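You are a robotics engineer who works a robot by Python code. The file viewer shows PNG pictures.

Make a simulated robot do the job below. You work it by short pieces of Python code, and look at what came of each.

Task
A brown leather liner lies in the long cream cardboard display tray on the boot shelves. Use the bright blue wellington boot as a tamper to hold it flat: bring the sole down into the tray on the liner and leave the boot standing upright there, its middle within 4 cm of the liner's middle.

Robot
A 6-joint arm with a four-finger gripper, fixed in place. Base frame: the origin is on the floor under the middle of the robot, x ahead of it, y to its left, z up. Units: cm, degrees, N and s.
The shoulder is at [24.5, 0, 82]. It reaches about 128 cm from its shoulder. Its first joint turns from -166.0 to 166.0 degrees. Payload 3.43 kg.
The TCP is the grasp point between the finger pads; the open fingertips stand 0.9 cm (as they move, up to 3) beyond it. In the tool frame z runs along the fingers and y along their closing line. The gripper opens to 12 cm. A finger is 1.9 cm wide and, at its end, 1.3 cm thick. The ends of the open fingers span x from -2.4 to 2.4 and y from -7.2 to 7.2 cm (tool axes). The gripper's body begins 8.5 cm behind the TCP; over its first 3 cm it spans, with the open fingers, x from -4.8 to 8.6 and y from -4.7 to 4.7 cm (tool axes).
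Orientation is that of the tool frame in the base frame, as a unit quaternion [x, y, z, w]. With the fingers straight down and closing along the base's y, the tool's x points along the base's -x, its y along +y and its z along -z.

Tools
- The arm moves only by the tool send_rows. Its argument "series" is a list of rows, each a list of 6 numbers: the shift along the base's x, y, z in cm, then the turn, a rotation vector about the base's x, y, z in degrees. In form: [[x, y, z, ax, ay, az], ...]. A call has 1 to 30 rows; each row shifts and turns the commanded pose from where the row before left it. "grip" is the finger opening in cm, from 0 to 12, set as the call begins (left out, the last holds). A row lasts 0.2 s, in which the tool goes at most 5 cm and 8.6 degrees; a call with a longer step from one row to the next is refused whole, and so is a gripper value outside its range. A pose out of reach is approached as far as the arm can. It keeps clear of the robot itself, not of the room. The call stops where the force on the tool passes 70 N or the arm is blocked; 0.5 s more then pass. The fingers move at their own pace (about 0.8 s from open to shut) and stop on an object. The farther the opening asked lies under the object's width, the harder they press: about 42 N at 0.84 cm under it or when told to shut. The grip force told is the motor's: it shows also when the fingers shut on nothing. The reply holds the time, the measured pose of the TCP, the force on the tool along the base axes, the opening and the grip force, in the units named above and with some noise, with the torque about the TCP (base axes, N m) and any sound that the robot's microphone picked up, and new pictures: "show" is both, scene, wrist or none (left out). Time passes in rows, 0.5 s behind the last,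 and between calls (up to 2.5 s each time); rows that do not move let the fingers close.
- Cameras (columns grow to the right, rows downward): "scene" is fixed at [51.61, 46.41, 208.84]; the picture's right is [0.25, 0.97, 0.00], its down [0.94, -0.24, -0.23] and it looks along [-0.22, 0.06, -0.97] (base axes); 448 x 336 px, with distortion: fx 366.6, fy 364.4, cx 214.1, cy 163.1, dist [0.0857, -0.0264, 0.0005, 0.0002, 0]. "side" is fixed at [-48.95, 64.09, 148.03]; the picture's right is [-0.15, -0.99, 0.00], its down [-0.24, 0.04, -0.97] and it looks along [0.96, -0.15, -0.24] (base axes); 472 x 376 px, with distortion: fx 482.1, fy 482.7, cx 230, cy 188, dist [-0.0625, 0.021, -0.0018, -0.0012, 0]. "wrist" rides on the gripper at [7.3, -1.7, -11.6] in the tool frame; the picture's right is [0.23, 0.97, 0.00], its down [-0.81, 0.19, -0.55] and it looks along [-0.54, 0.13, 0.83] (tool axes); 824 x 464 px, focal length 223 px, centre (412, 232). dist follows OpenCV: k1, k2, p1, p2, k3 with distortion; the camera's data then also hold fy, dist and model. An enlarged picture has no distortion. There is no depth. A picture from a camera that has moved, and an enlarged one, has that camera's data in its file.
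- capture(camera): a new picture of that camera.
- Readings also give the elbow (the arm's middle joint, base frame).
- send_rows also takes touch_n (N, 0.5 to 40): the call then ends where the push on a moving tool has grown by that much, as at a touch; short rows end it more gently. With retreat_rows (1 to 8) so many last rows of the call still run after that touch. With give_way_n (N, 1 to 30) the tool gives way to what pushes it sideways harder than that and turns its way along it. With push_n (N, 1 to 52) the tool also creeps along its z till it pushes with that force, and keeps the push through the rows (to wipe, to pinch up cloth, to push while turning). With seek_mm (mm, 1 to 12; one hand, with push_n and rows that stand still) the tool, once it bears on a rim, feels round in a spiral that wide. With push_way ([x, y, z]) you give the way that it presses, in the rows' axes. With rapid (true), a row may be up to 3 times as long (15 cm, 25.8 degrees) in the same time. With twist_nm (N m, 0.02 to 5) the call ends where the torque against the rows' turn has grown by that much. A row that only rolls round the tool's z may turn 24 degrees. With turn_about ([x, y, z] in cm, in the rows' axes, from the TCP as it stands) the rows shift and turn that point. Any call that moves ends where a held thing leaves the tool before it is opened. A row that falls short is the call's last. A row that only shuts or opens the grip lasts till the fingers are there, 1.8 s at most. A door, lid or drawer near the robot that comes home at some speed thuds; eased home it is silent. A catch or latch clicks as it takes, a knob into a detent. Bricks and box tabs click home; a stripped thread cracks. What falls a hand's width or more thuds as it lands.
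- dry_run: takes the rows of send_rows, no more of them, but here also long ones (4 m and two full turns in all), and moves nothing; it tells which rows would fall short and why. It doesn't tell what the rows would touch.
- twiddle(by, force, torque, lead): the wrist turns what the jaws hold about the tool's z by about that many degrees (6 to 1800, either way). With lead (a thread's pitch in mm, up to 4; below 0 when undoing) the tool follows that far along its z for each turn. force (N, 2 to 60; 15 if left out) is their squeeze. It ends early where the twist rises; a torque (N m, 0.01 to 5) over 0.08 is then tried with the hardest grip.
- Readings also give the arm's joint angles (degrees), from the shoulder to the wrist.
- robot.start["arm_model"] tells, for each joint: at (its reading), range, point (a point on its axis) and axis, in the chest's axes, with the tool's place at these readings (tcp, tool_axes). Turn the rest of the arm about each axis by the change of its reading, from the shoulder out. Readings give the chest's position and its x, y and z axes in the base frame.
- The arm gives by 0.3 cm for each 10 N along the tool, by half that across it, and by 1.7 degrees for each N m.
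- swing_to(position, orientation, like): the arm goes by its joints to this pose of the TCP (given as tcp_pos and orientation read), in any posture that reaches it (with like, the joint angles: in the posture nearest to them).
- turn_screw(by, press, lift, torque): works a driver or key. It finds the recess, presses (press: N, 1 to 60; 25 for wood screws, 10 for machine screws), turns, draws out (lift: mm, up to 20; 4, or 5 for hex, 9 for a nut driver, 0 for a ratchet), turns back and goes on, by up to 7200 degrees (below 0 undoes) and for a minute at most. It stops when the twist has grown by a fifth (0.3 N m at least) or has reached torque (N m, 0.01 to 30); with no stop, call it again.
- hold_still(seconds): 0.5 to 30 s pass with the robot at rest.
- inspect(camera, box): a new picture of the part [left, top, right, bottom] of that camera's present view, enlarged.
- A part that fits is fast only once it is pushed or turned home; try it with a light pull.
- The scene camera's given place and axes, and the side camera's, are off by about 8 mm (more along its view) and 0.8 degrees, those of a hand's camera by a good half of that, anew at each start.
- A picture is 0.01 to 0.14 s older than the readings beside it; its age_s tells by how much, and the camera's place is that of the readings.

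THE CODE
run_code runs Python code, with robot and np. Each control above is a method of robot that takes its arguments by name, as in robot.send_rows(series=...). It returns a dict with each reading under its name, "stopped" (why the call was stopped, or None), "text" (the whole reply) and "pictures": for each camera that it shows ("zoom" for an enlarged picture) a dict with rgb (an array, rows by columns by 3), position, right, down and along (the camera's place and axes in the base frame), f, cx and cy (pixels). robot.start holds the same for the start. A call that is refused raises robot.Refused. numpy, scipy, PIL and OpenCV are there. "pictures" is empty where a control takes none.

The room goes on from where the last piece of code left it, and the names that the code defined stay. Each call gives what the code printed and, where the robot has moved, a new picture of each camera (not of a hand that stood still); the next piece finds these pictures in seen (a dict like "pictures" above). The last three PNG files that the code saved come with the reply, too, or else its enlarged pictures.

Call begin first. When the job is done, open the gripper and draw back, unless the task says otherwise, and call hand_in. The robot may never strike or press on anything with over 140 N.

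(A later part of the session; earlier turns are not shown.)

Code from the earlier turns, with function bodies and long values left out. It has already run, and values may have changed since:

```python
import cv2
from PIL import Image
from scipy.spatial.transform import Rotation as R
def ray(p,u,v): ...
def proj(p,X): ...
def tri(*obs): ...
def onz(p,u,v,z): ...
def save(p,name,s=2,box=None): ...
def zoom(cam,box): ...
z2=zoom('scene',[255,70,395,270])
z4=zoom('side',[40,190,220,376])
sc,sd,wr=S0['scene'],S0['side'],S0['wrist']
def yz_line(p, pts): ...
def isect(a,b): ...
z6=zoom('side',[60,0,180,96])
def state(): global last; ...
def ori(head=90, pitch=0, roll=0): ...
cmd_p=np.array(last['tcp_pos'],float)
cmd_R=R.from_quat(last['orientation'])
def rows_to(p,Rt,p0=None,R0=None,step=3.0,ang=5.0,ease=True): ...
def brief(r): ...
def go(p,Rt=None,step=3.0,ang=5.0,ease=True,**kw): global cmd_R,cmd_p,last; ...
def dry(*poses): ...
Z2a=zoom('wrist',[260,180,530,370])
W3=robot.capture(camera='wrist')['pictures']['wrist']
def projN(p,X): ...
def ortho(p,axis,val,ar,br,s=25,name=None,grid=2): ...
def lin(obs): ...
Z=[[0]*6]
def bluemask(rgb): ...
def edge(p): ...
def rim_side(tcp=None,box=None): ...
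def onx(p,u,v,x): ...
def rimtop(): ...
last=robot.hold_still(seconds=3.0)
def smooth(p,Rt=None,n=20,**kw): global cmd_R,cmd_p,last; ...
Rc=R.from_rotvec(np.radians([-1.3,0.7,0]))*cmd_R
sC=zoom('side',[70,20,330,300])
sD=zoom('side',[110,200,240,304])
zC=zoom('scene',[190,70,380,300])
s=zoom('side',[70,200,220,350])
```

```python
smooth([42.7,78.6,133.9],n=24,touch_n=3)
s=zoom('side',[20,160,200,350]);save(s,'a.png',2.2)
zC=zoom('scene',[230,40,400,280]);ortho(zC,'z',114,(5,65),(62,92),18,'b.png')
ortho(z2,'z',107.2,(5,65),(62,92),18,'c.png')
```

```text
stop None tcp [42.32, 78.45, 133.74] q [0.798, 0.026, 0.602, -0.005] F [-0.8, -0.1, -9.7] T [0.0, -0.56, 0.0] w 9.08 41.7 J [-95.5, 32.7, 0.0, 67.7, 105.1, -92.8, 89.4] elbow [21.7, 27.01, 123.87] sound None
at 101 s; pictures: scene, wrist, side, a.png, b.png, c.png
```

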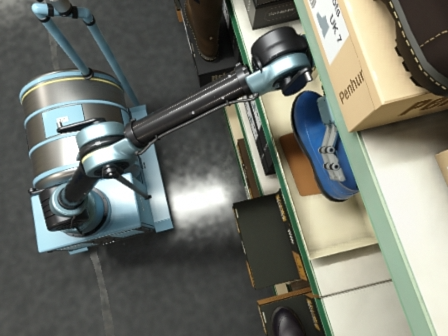

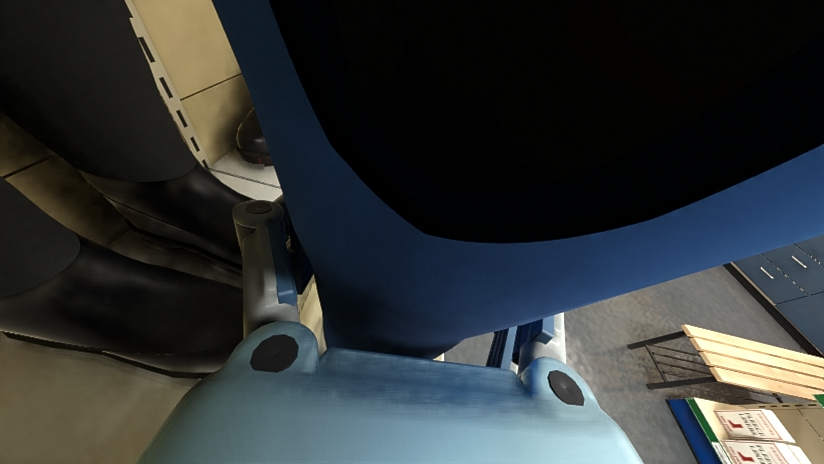

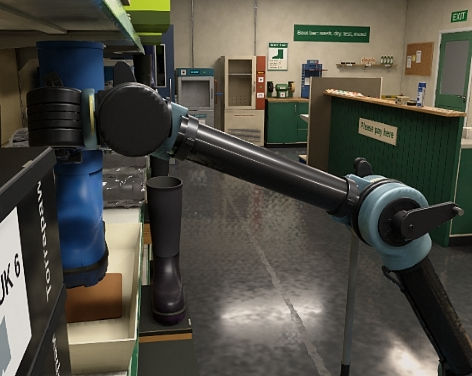

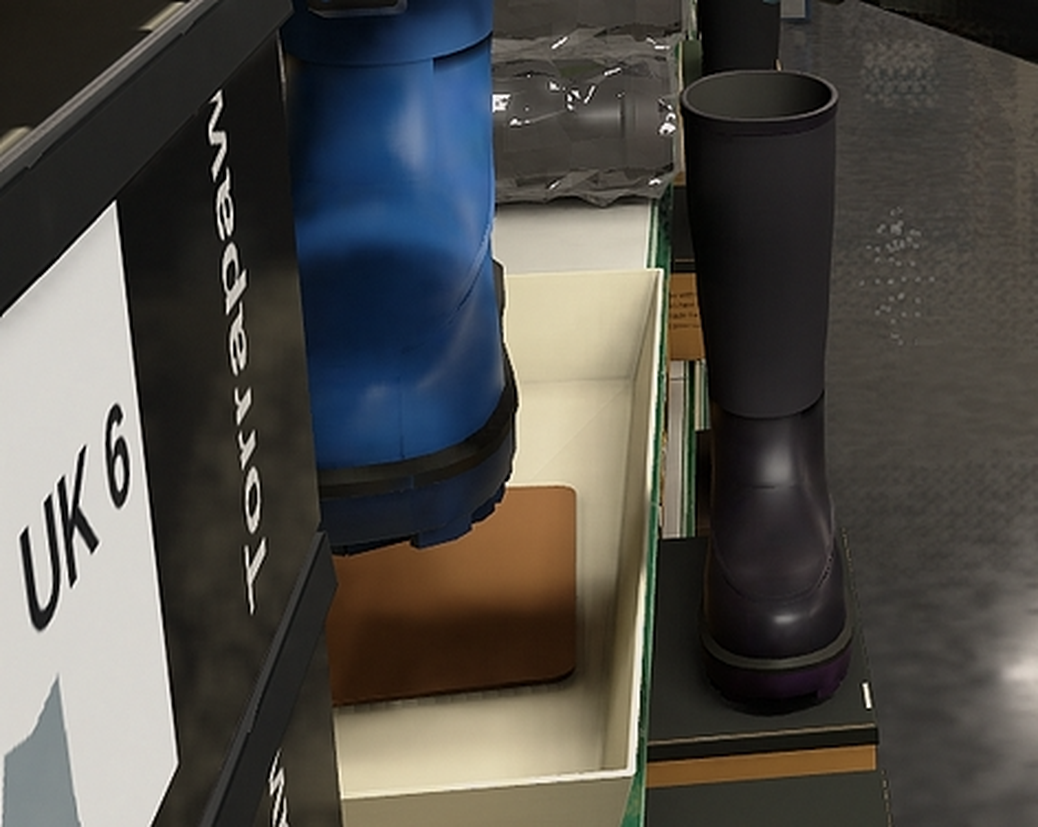

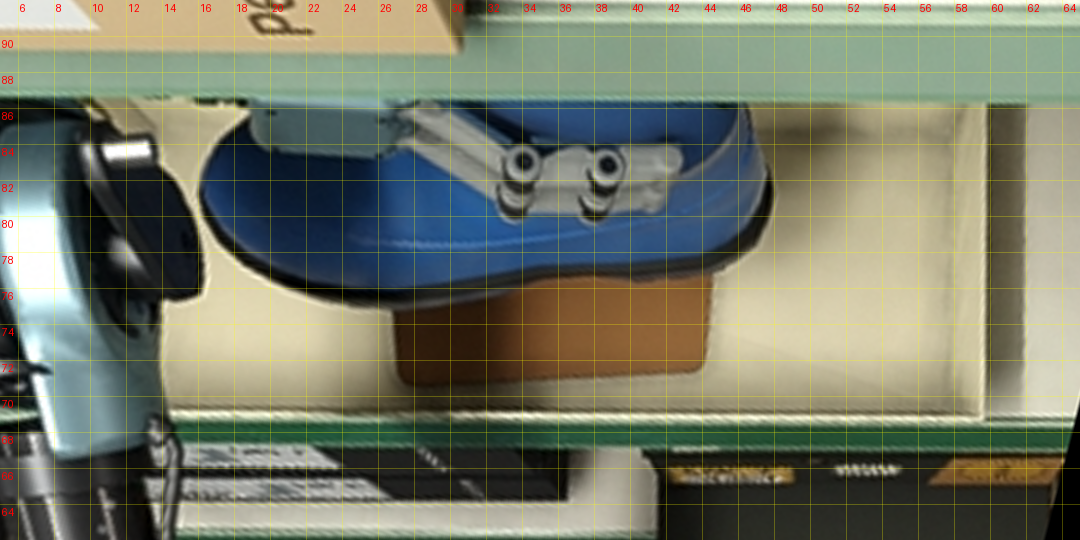

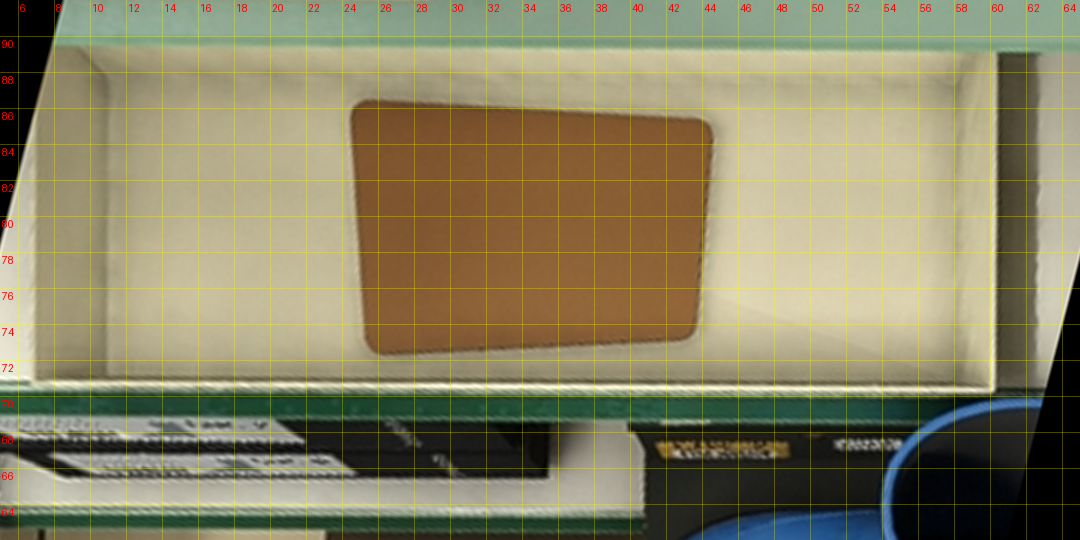

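```python
smooth([42.7,78.5,129],n=14,touch_n=3)
if not last['stopped']:
    z=129
    while z>124.5:
        z-=0.4
        go([42.7,78.5,z],step=0.2,ease=False)
        if last['force'][2]>-7.5: break
s=zoom('side',[20,200,170,350]);save(s,'a.png',2.2)
zC=zoom('scene',[230,40,400,280]);ortho(zC,'z',107.2,(5,65),(62,92),18,'b.png')
```

```text
stop None tcp [42.31, 78.39, 128.99] q [0.799, 0.028, 0.601, -0.006] F [0.3, 0.3, -9.1] T [0.02, -0.64, 0.0] w 9.08 41.8 J [-95.4, 29.9, 0.0, 75.8, 105.5, -92.7, 89.3] elbow [22.06, 24.53, 125.58] sound None
stop None tcp [42.3, 78.39, 128.62] q [0.799, 0.028, 0.601, -0.007] F [0.2, 0.1, -10.3] T [0.0, -0.58, 0.02] w 9.08 41.0 J [-95.4, 29.7, 0.0, 76.6, 105.4, -92.8, 89.3] elbow [22.14, 24.64, 125.62] sound None
stop None tcp [42.33, 78.46, 128.29] q [0.799, 0.028, 0.601, -0.006] F [-0.3, 0.5, -10.1] T [0.03, -0.62, 0.01] w 9.08 42.2 J [-95.4, 29.6, 0.0, 77.0, 105.5, -92.7, 89.3] elbow [22.23, 24.55, 125.19] sound None
stop None tcp [42.3, 78.38, 127.79] q [0.799, 0.029, 0.601, -0.007] F [0.5, -0.2, -9.9] T [-0.01, -0.66, -0.02] w 9.08 41.7 J [-95.4, 29.4, 0.0, 77.6, 105.4, -92.7, 89.3] elbow [22.35, 24.3, 125.16] sound None
stop None tcp [42.28, 78.36, 127.49] q [0.799, 0.028, 0.601, -0.006] F [-0.3, 0.0, -10.2] T [0.01, -0.6, 0.04] w 9.08 42.0 J [-95.4, 29.3, 0.0, 78.3, 105.4, -92.8, 89.3] elbow [22.1, 24.24, 125.44] sound None
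stop None tcp [42.32, 78.37, 126.98] q [0.799, 0.028, 0.601, -0.007] F [-0.9, -1.0, -10.2] T [0.04, -0.65, 0.0] w 9.08 41.7 J [-95.4, 29.2, 0.0, 78.9, 105.4, -92.7, 89.3] elbow [22.1, 24.24, 125.44] sound None
stop None tcp [42.41, 78.47, 126.61] q [0.799, 0.028, 0.601, -0.006] F [-0.3, -0.6, -10.1] T [0.0, -0.62, 0.03] w 9.08 41.5 J [-95.3, 29.1, 0.0, 79.4, 105.4, -92.7, 89.3] elbow [22.1, 24.24, 125.44] sound None
stop None tcp [42.3, 78.38, 126.25] q [0.799, 0.028, 0.601, -0.006] F [-0.3, 0.4, -10.1] T [-0.03, -0.6, -0.04] w 9.08 41.8 J [-95.4, 29.0, 0.0, 79.8, 105.5, -92.7, 89.3] elbow [22.28, 23.97, 125.44] sound None
stop None tcp [42.15, 78.43, 126.2] q [0.797, 0.026, 0.604, -0.007] F [-0.4, 0.9, 7.7] T [0.08, -0.68, -0.02] w 9.08 41.9 J [-95.5, 28.8, 0.0, 80.4, 104.9, -92.8, 89.5] elbow [22.31, 23.96, 125.65] sound None
at 112 s; pictures: scene, wrist, side, a.png, b.png
```

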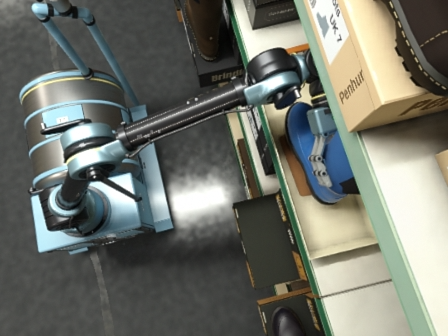

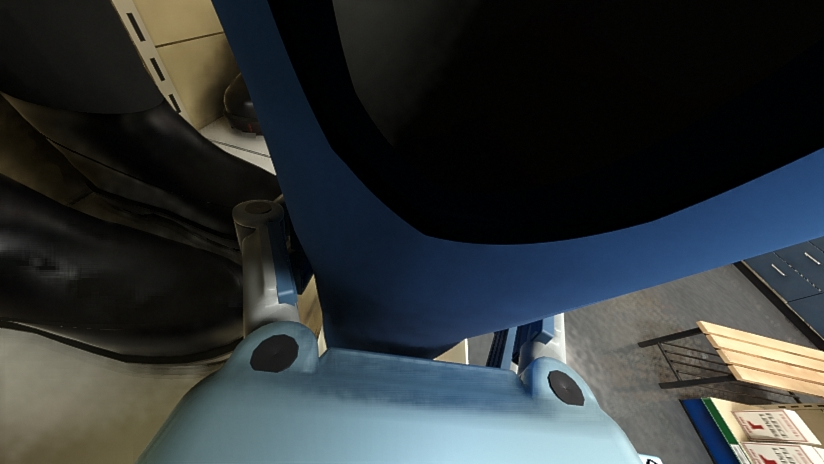

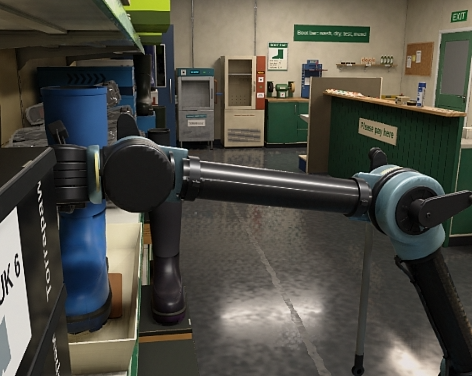

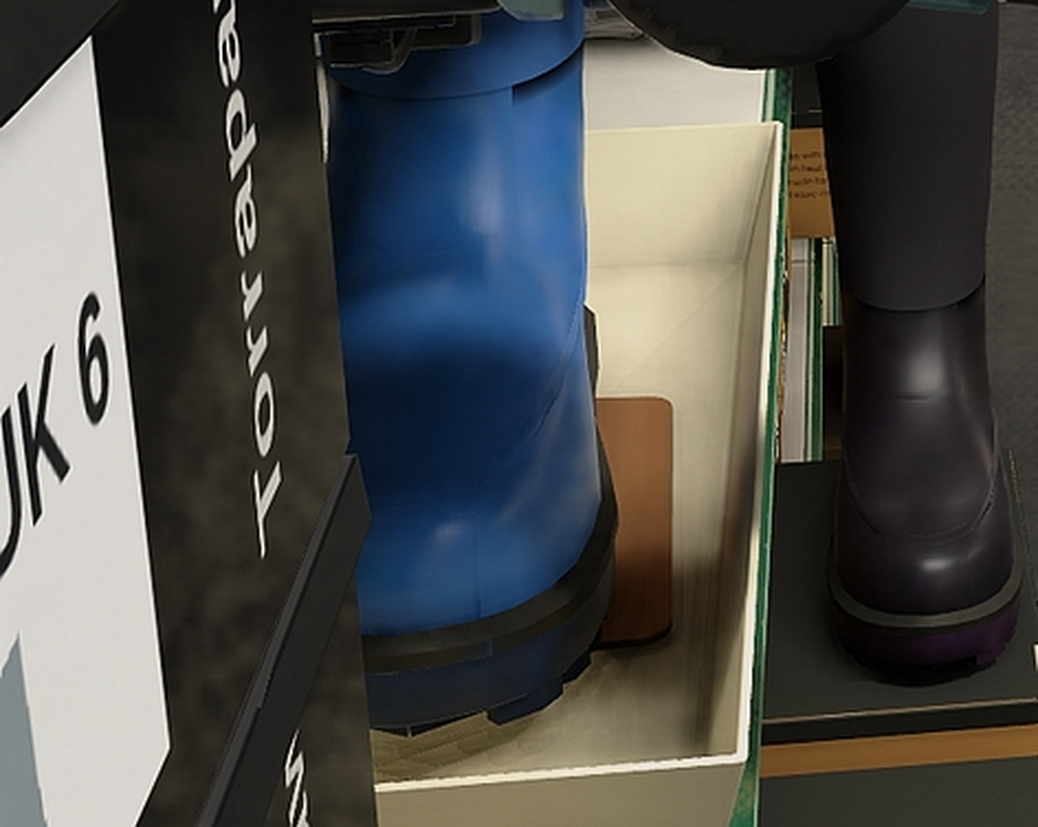

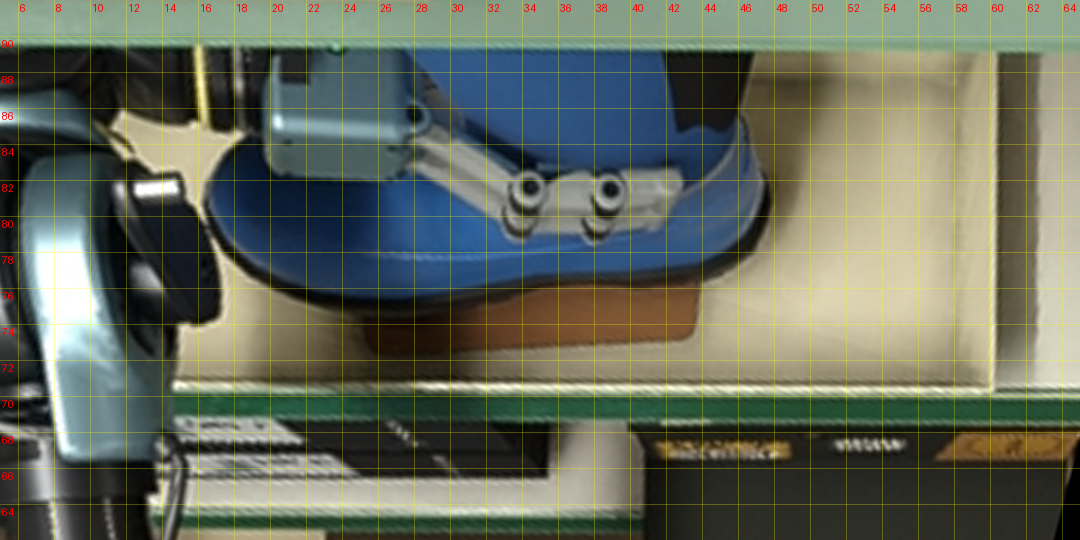

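```python
for i in range(4):
    dR=R.from_rotvec(np.radians([0,-0.5,0]))
    go(cmd_p+np.array([-0.165,0,0]),dR*cmd_R,ease=False)
    r=robot.send_rows(series=Z*3);F=np.array(r['force']);T=np.array(r['torque'])
    N=F[2]+10.1; cop=-(T[1]+0.61+0.19*F[0])/N*100
    print('   mean',F,T,'N',round(N,1),'cop dx',round(cop,1))
    if cop<-4: break
```

```text
stop None tcp [42.12, 78.46, 126.2] q [0.795, 0.027, 0.606, -0.006] F [-0.8, 1.0, 3.5] T [0.02, -0.65, -0.03] w 9.08 41.4 J [-95.6, 28.9, 0.0, 80.4, 104.8, -92.8, 89.4] elbow [22.31, 23.96, 125.65] sound None
   mean [-1.1  0.5  3.1] [ 0.03 -0.66  0.01] N 13.2 cop dx 2.0
stop None tcp [41.97, 78.35, 126.13] q [0.795, 0.027, 0.606, -0.006] F [3.1, 2.3, 8.5] T [-0.08, -0.36, 0.04] w 9.08 41.5 J [-95.6, 28.9, 0.0, 80.5, 104.7, -92.9, 89.3] elbow [22.27, 23.76, 125.36] sound None
   mean [2.9 2.3 8.3] [-0.08 -0.31 -0.03] N 18.4 cop dx -4.6
at 114 s; pictures: scene, wrist, side
```

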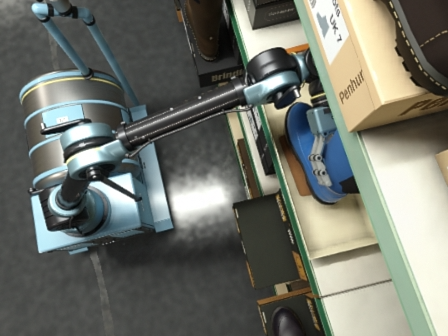

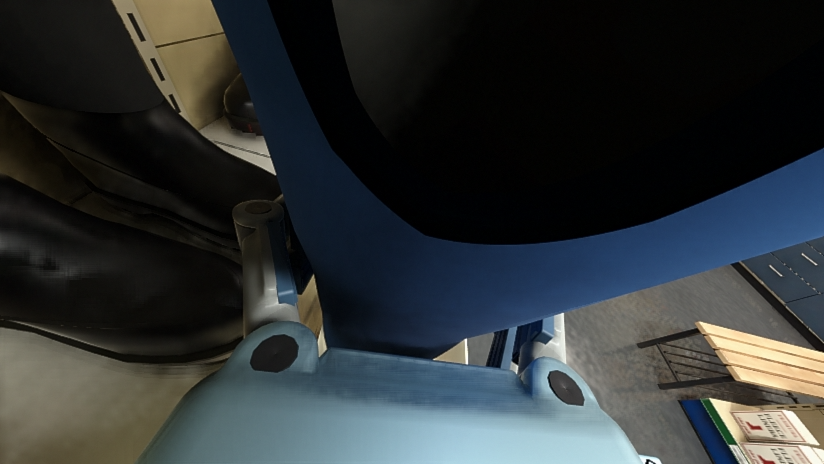

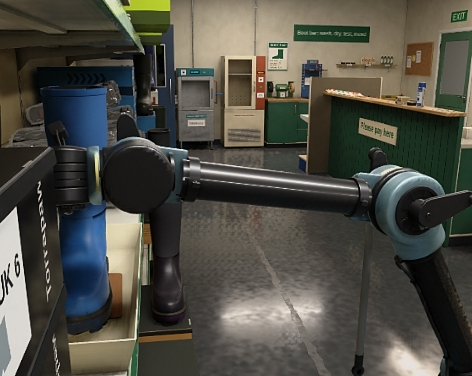

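```python
go(cmd_p+np.array([0,0,0.15]),ease=False)
for g in (8.7,9.3,9.9,10.8,12):
    last=robot.send_rows(series=Z*3,grip=g);brief(last)
s=zoom('side',[20,70,200,350]);save(s,'a.png',2.2)
zC=zoom('scene',[230,40,400,280]);ortho(zC,'z',107.2,(5,65),(62,92),18,'b.png')
```

```text
stop None tcp [41.93, 78.35, 126.14] q [0.795, 0.029, 0.605, -0.006] F [1.8, 0.5, 1.6] T [-0.23, -0.27, -0.01] w 9.08 42.0 J [-95.7, 28.9, 0.0, 80.5, 104.7, -93.0, 89.3] elbow [21.79, 24.13, 125.82] sound None
stop None tcp [41.93, 78.28, 126.22] q [0.798, 0.028, 0.602, -0.006] F [-0.2, -0.9, -8.6] T [-0.06, -0.36, -0.03] w 9.08 17.1 J [-95.7, 28.9, 0.0, 80.1, 105.2, -93.0, 89.4] elbow [22.05, 23.94, 125.61] sound None
stop None tcp [41.9, 78.26, 126.23] q [0.794, 0.028, 0.607, -0.005] F [-0.2, -0.5, -0.5] T [0.03, 0.01, 0.01] w 9.36 0.1 J [-95.7, 28.9, 0.0, 80.5, 104.4, -93.2, 89.2] elbow [22.05, 23.94, 125.61] sound None
stop None tcp [41.97, 78.32, 126.22] q [0.794, 0.028, 0.607, -0.004] F [-0.2, -0.6, -0.6] T [-0.01, 0.0, 0.0] w 9.82 0.0 J [-95.7, 28.9, 0.0, 80.5, 104.5, -93.2, 89.2] elbow [21.92, 24.15, 125.74] sound None
stop None tcp [41.92, 78.36, 126.26] q [0.795, 0.028, 0.606, -0.005] F [-0.5, 0.0, 0.3] T [0.02, 0.01, 0.01] w 10.74 0.0 J [-95.7, 29.0, 0.0, 80.4, 104.6, -93.2, 89.2] elbow [21.92, 24.15, 125.74] sound None
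stop None tcp [41.85, 78.31, 126.2] q [0.795, 0.028, 0.606, -0.005] F [-0.3, 1.0, -0.6] T [0.02, 0.02, 0.01] w 11.96 0.0 J [-95.7, 28.9, 0.0, 80.4, 104.6, -93.2, 89.2] elbow [21.92, 23.76, 125.52] sound None
at 120 s; pictures: scene, wrist, side, a.png, b.png
```

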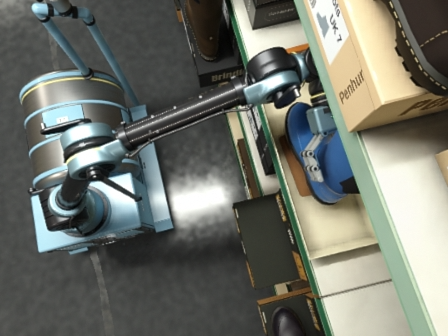

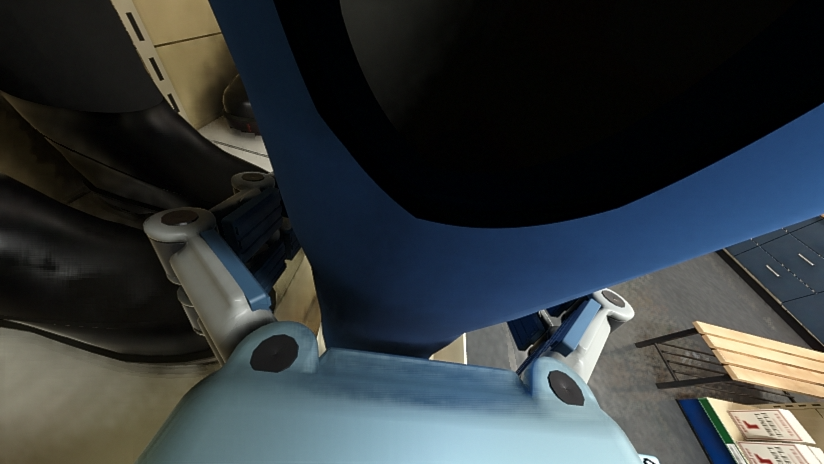

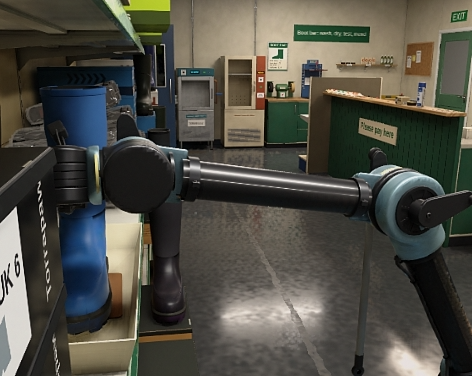

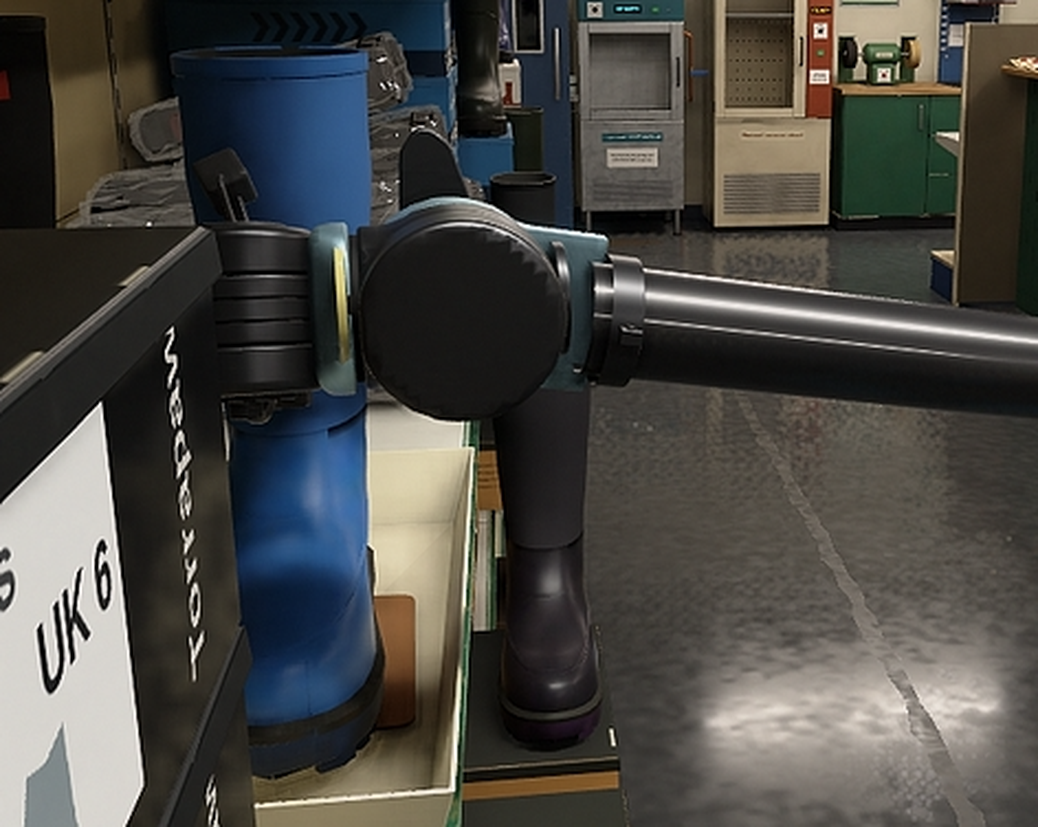

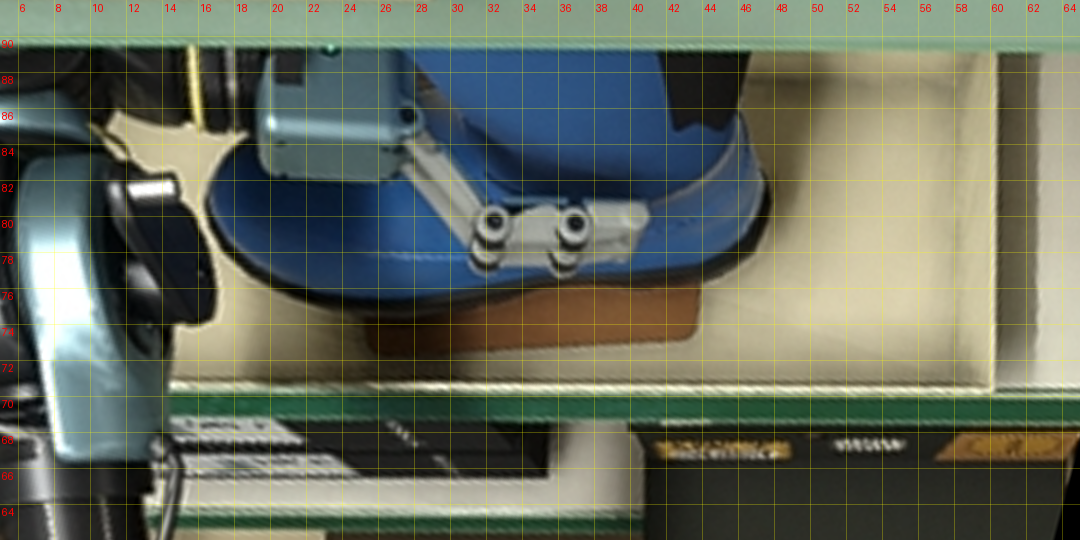

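```python
dry(([30.3,78.1,128],cmd_R),([30.3,54,131],cmd_R))
smooth([30.3,78.1,128],n=20,touch_n=3)
s=zoom('side',[20,70,200,350]);save(s,'a.png',2.2)
```

```text
every row is in reach
stop None tcp [29.91, 77.99, 127.89] q [0.792, 0.029, 0.61, -0.005] F [0.2, 0.2, -0.1] T [0.02, -0.01, 0.02] w 11.96 0.1 J [-104.4, 32.0, 0.0, 76.8, 104.5, -101.6, 91.3] elbow [18.04, 25.42, 124.3] sound None
at 126 s; pictures: scene, wrist, side, a.png
```

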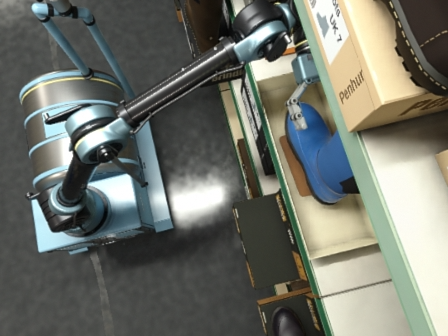

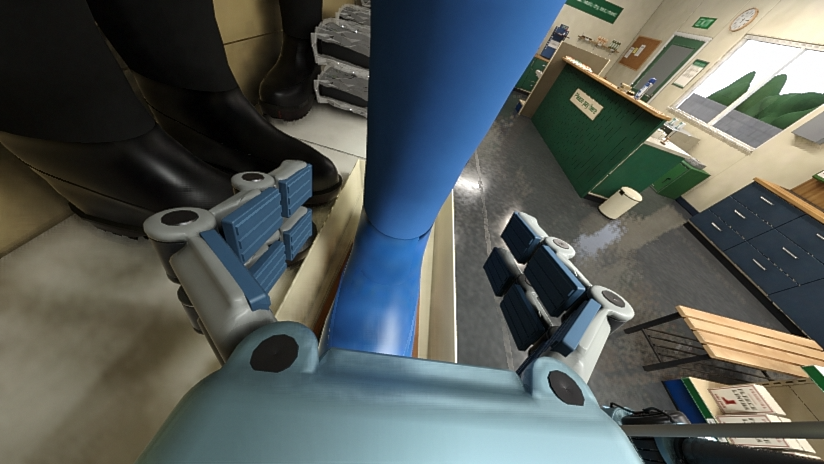

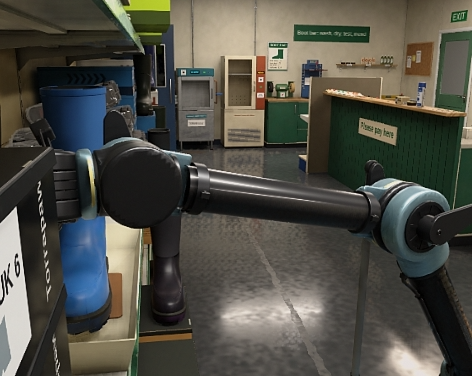

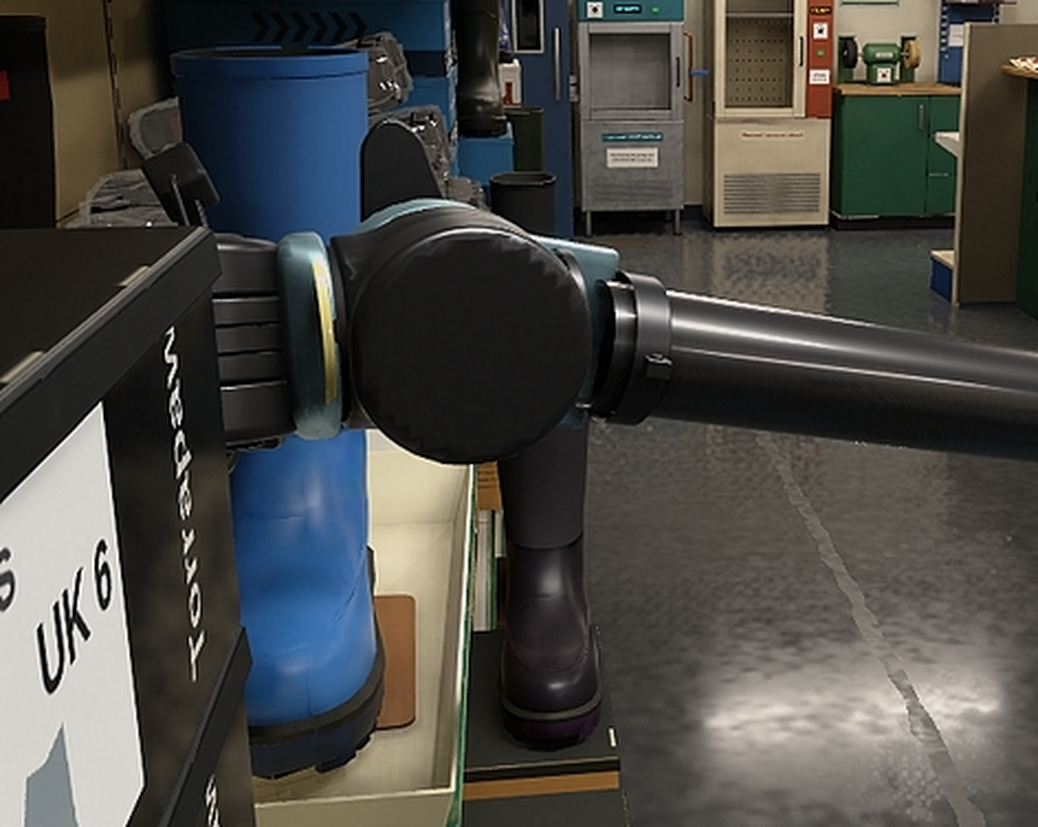

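```python
smooth([30.0,66,129],n=20,touch_n=3)
if not last['stopped']:
    smooth([32,50,132],n=14)
    dry(([40,50,132],ori(50,8)),([42,52,130],ori(90,0)))
    go([40,50,132],ori(50,8),ang=4)
    go([42,52,130],ori(90,0),ang=4)
    WF=robot.capture(camera='wrist')['pictures']['wrist']
    ortho(WF,'y',78.3,(5,65),(100,150),18,'a.png')
    zC=zoom('scene',[230,40,400,280]);ortho(zC,'z',107.2,(5,65),(62,92),18,'b.png')
    s=zoom('side',[20,70,200,350]);ortho(s,'x',41,(62,92),(96,152),16,'c.png')
```

```text
stop None tcp [29.59, 65.81, 129.12] q [0.792, 0.029, 0.61, -0.005] F [-0.4, 0.0, 0.7] T [0.02, -0.02, 0.0] w 11.96 0.0 J [-107.3, 16.4, 0.0, 82.7, 104.6, -104.3, 92.0] elbow [20.52, 13.5, 129.96] sound None
stop None tcp [31.61, 49.82, 132.0] q [0.792, 0.029, 0.61, -0.005] F [-0.2, -0.1, 0.1] T [0.04, 0.03, 0.0] w 11.96 0.0 J [-110.4, -1.8, 0.0, 81.4, 104.9, -107.4, 92.8] elbow [24.9, -1.09, 131.78] sound None
would fall short: row 2 (row 2: joint 4 at its end (1 is at the shoulder); short by 1.6 cm and 18.0 degrees; another posture of the arm reaches the last pose)
stop None tcp [39.63, 49.9, 131.94] q [0.685, 0.319, 0.594, -0.279] F [-0.3, -1.1, -0.3] T [0.0, 0.0, 0.0] w 11.96 0.1 J [-93.7, -25.8, 0.0, 78.4, 100.9, -44.3, 81.7] elbow [25.96, -21.77, 126.78] sound None
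stop None tcp [40.81, 51.0, 130.81] q [0.589, 0.43, 0.546, -0.413] F [0.0, -0.2, -0.7] T [-0.01, -0.03, 0.0] w 11.96 0.0 J [-74.8, -29.8, 0.0, 80.0, 155.0, -3.8, 25.3] elbow [18.19, -23.93, 125.18] sound None
at 141 s; pictures: scene, wrist, side, a.png, b.png, c.png
```

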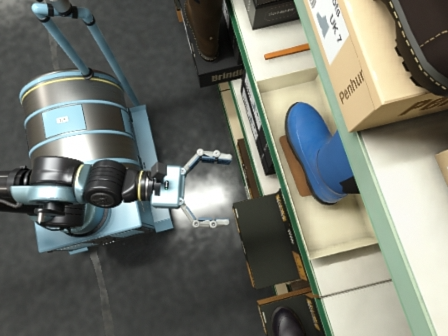

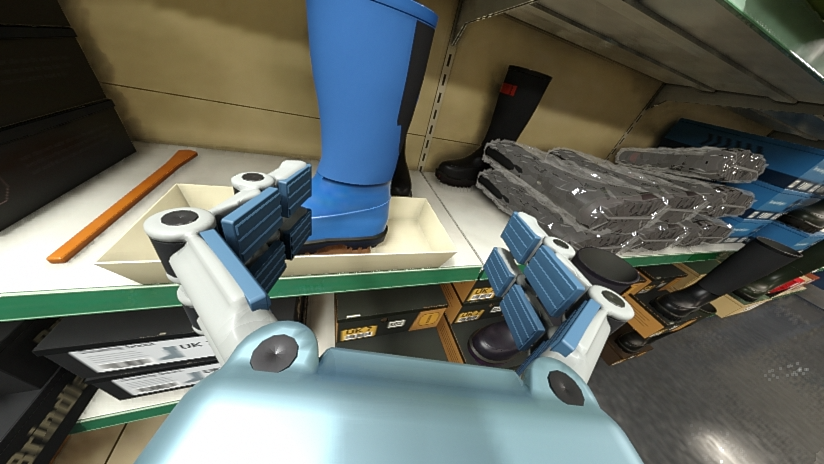

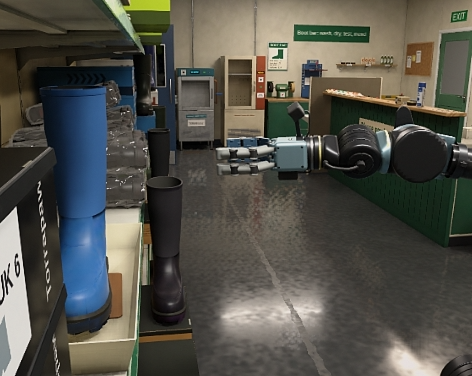

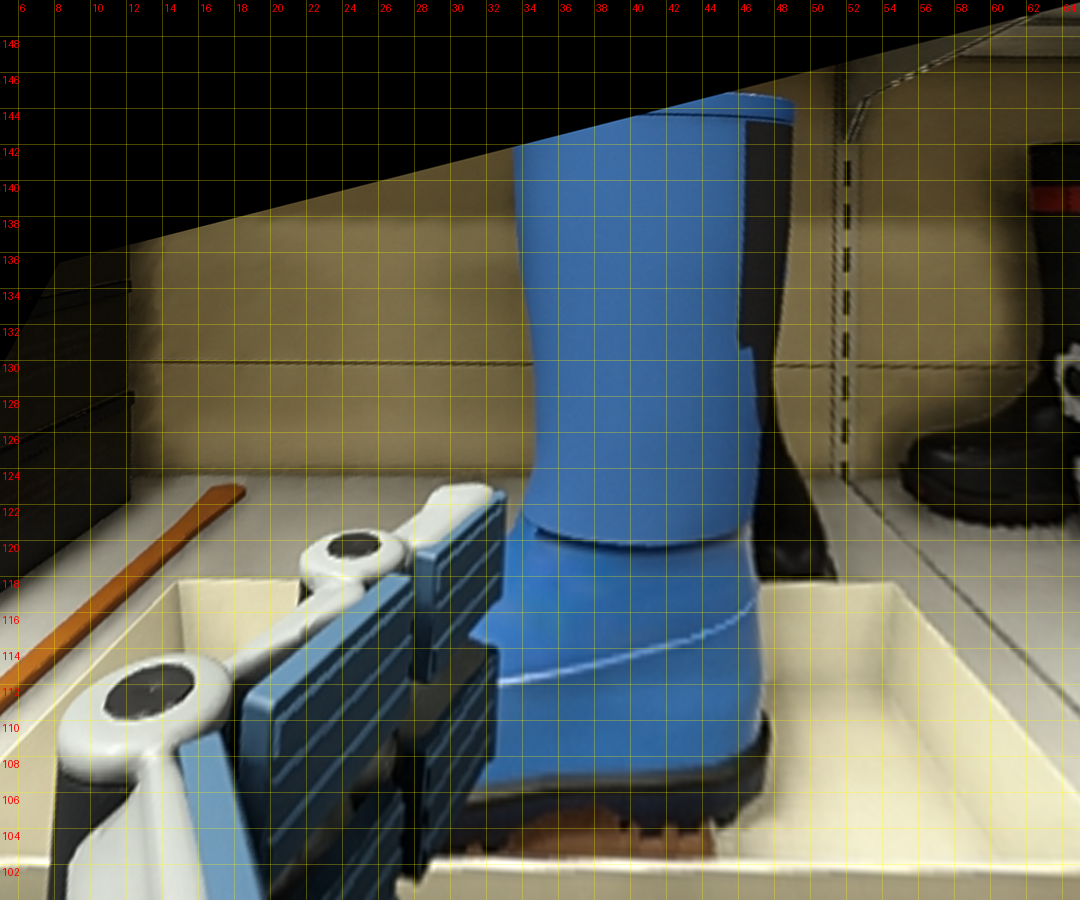

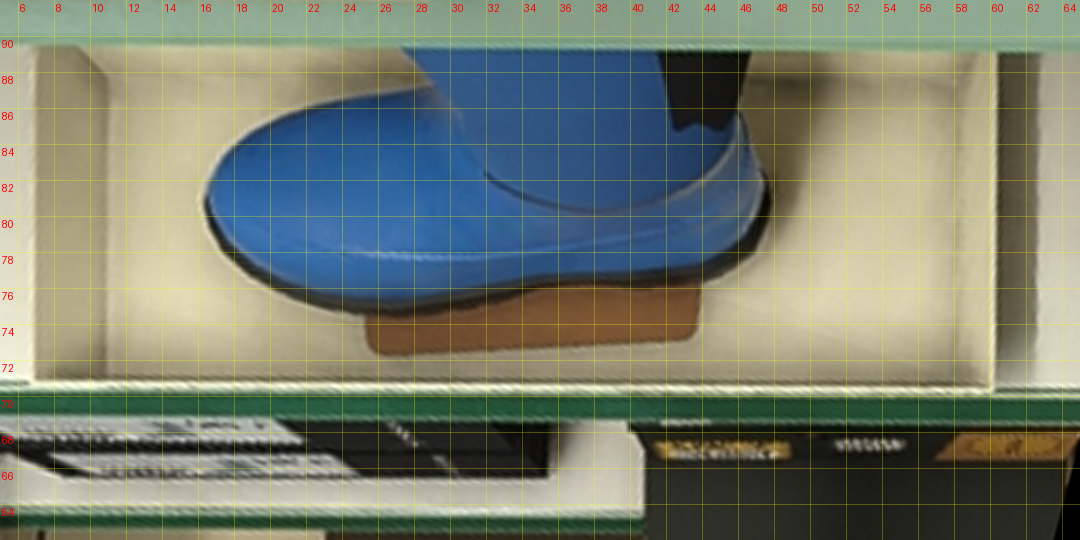

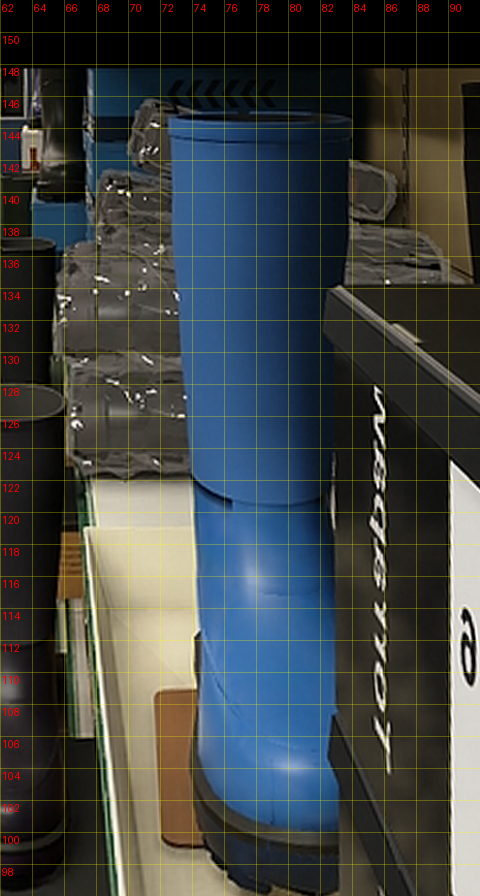

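```python
a=robot.capture(camera='side')['pictures']['side']
last=robot.hold_still(seconds=5);brief(last)
b=robot.capture(camera='side')['pictures']['side'];c=robot.capture(camera='scene')['pictures']['scene']
print('boot region change',np.abs(a['rgb'][80:340,35:115].astype(float)-b['rgb'][80:340,35:115]).mean())
def df(p,q): return np.clip(np.abs(cv2.GaussianBlur(p['rgb'],(3,3),0).astype(float)-cv2.GaussianBlur(q['rgb'],(3,3),0))*3,0,255).astype('u1')
Image.fromarray(np.hstack([sc['rgb'],c['rgb'],df(sc,c)])).save('a.png')
Image.fromarray(np.hstack([sd['rgb'],b['rgb'],df(sd,b)])).save('b.png')
cam=np.array(sc['position'])
def lift(x,y,z): return (cam[:2]+(np.array([x,y])-cam[:2])*(cam[2]-z)/(cam[2]-107.2)).round(1)
toe,heel=lift(16.3,80.7,111),lift(47.7,80.7,110.3);mid=(toe+heel)/2
print(toe,heel,'sole middle',mid,'offset from liner',np.linalg.norm(mid-[34.4,79.4]))
```

```text
stop None tcp [40.78, 51.02, 130.8] q [0.589, 0.431, 0.545, -0.412] F [0.6, 0.7, -0.3] T [-0.02, 0.02, -0.03] w 11.96 0.2 J [-74.9, -29.8, 0.0, 80.0, 154.8, -3.9, 25.5] elbow [18.19, -23.93, 125.18] sound None
boot region change 0.8530448717948718
[17.6 79.4] [47.8 79.7] sole middle [32.7  79.55] offset from liner 1.7066048165875976
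at 146 s; pictures: scene, wrist, side, a.png, b.png
```

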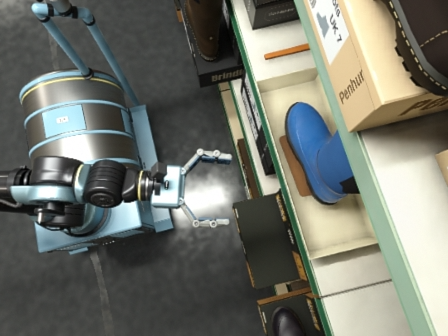

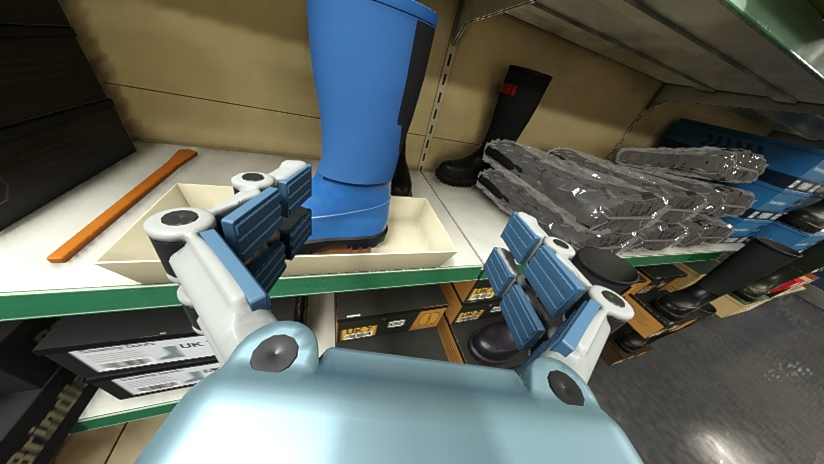

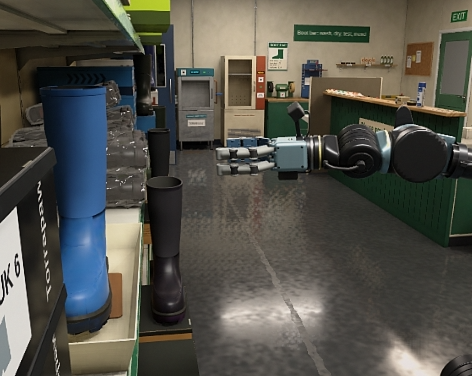

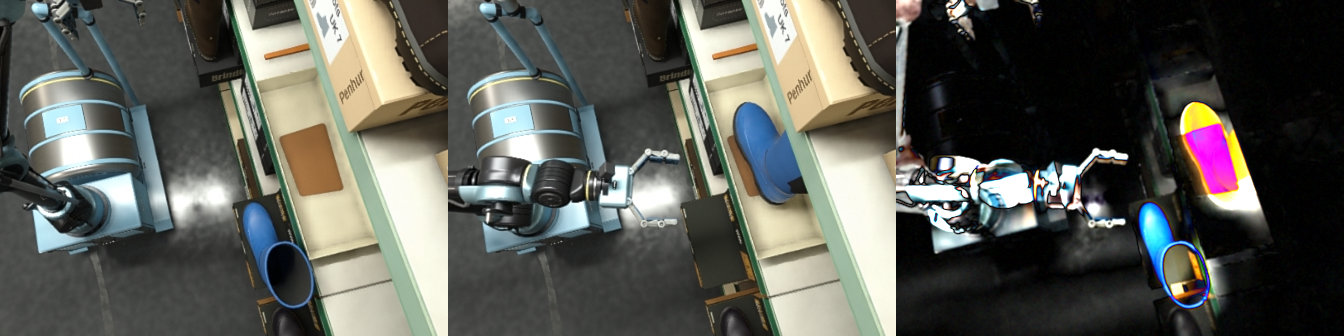

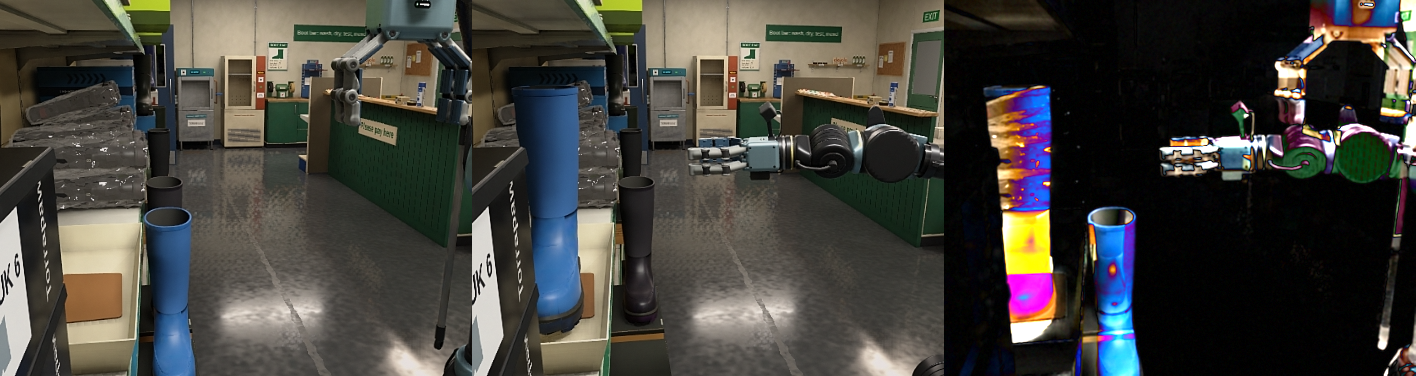

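Request:
hand_in()

```text
Handed in.
```

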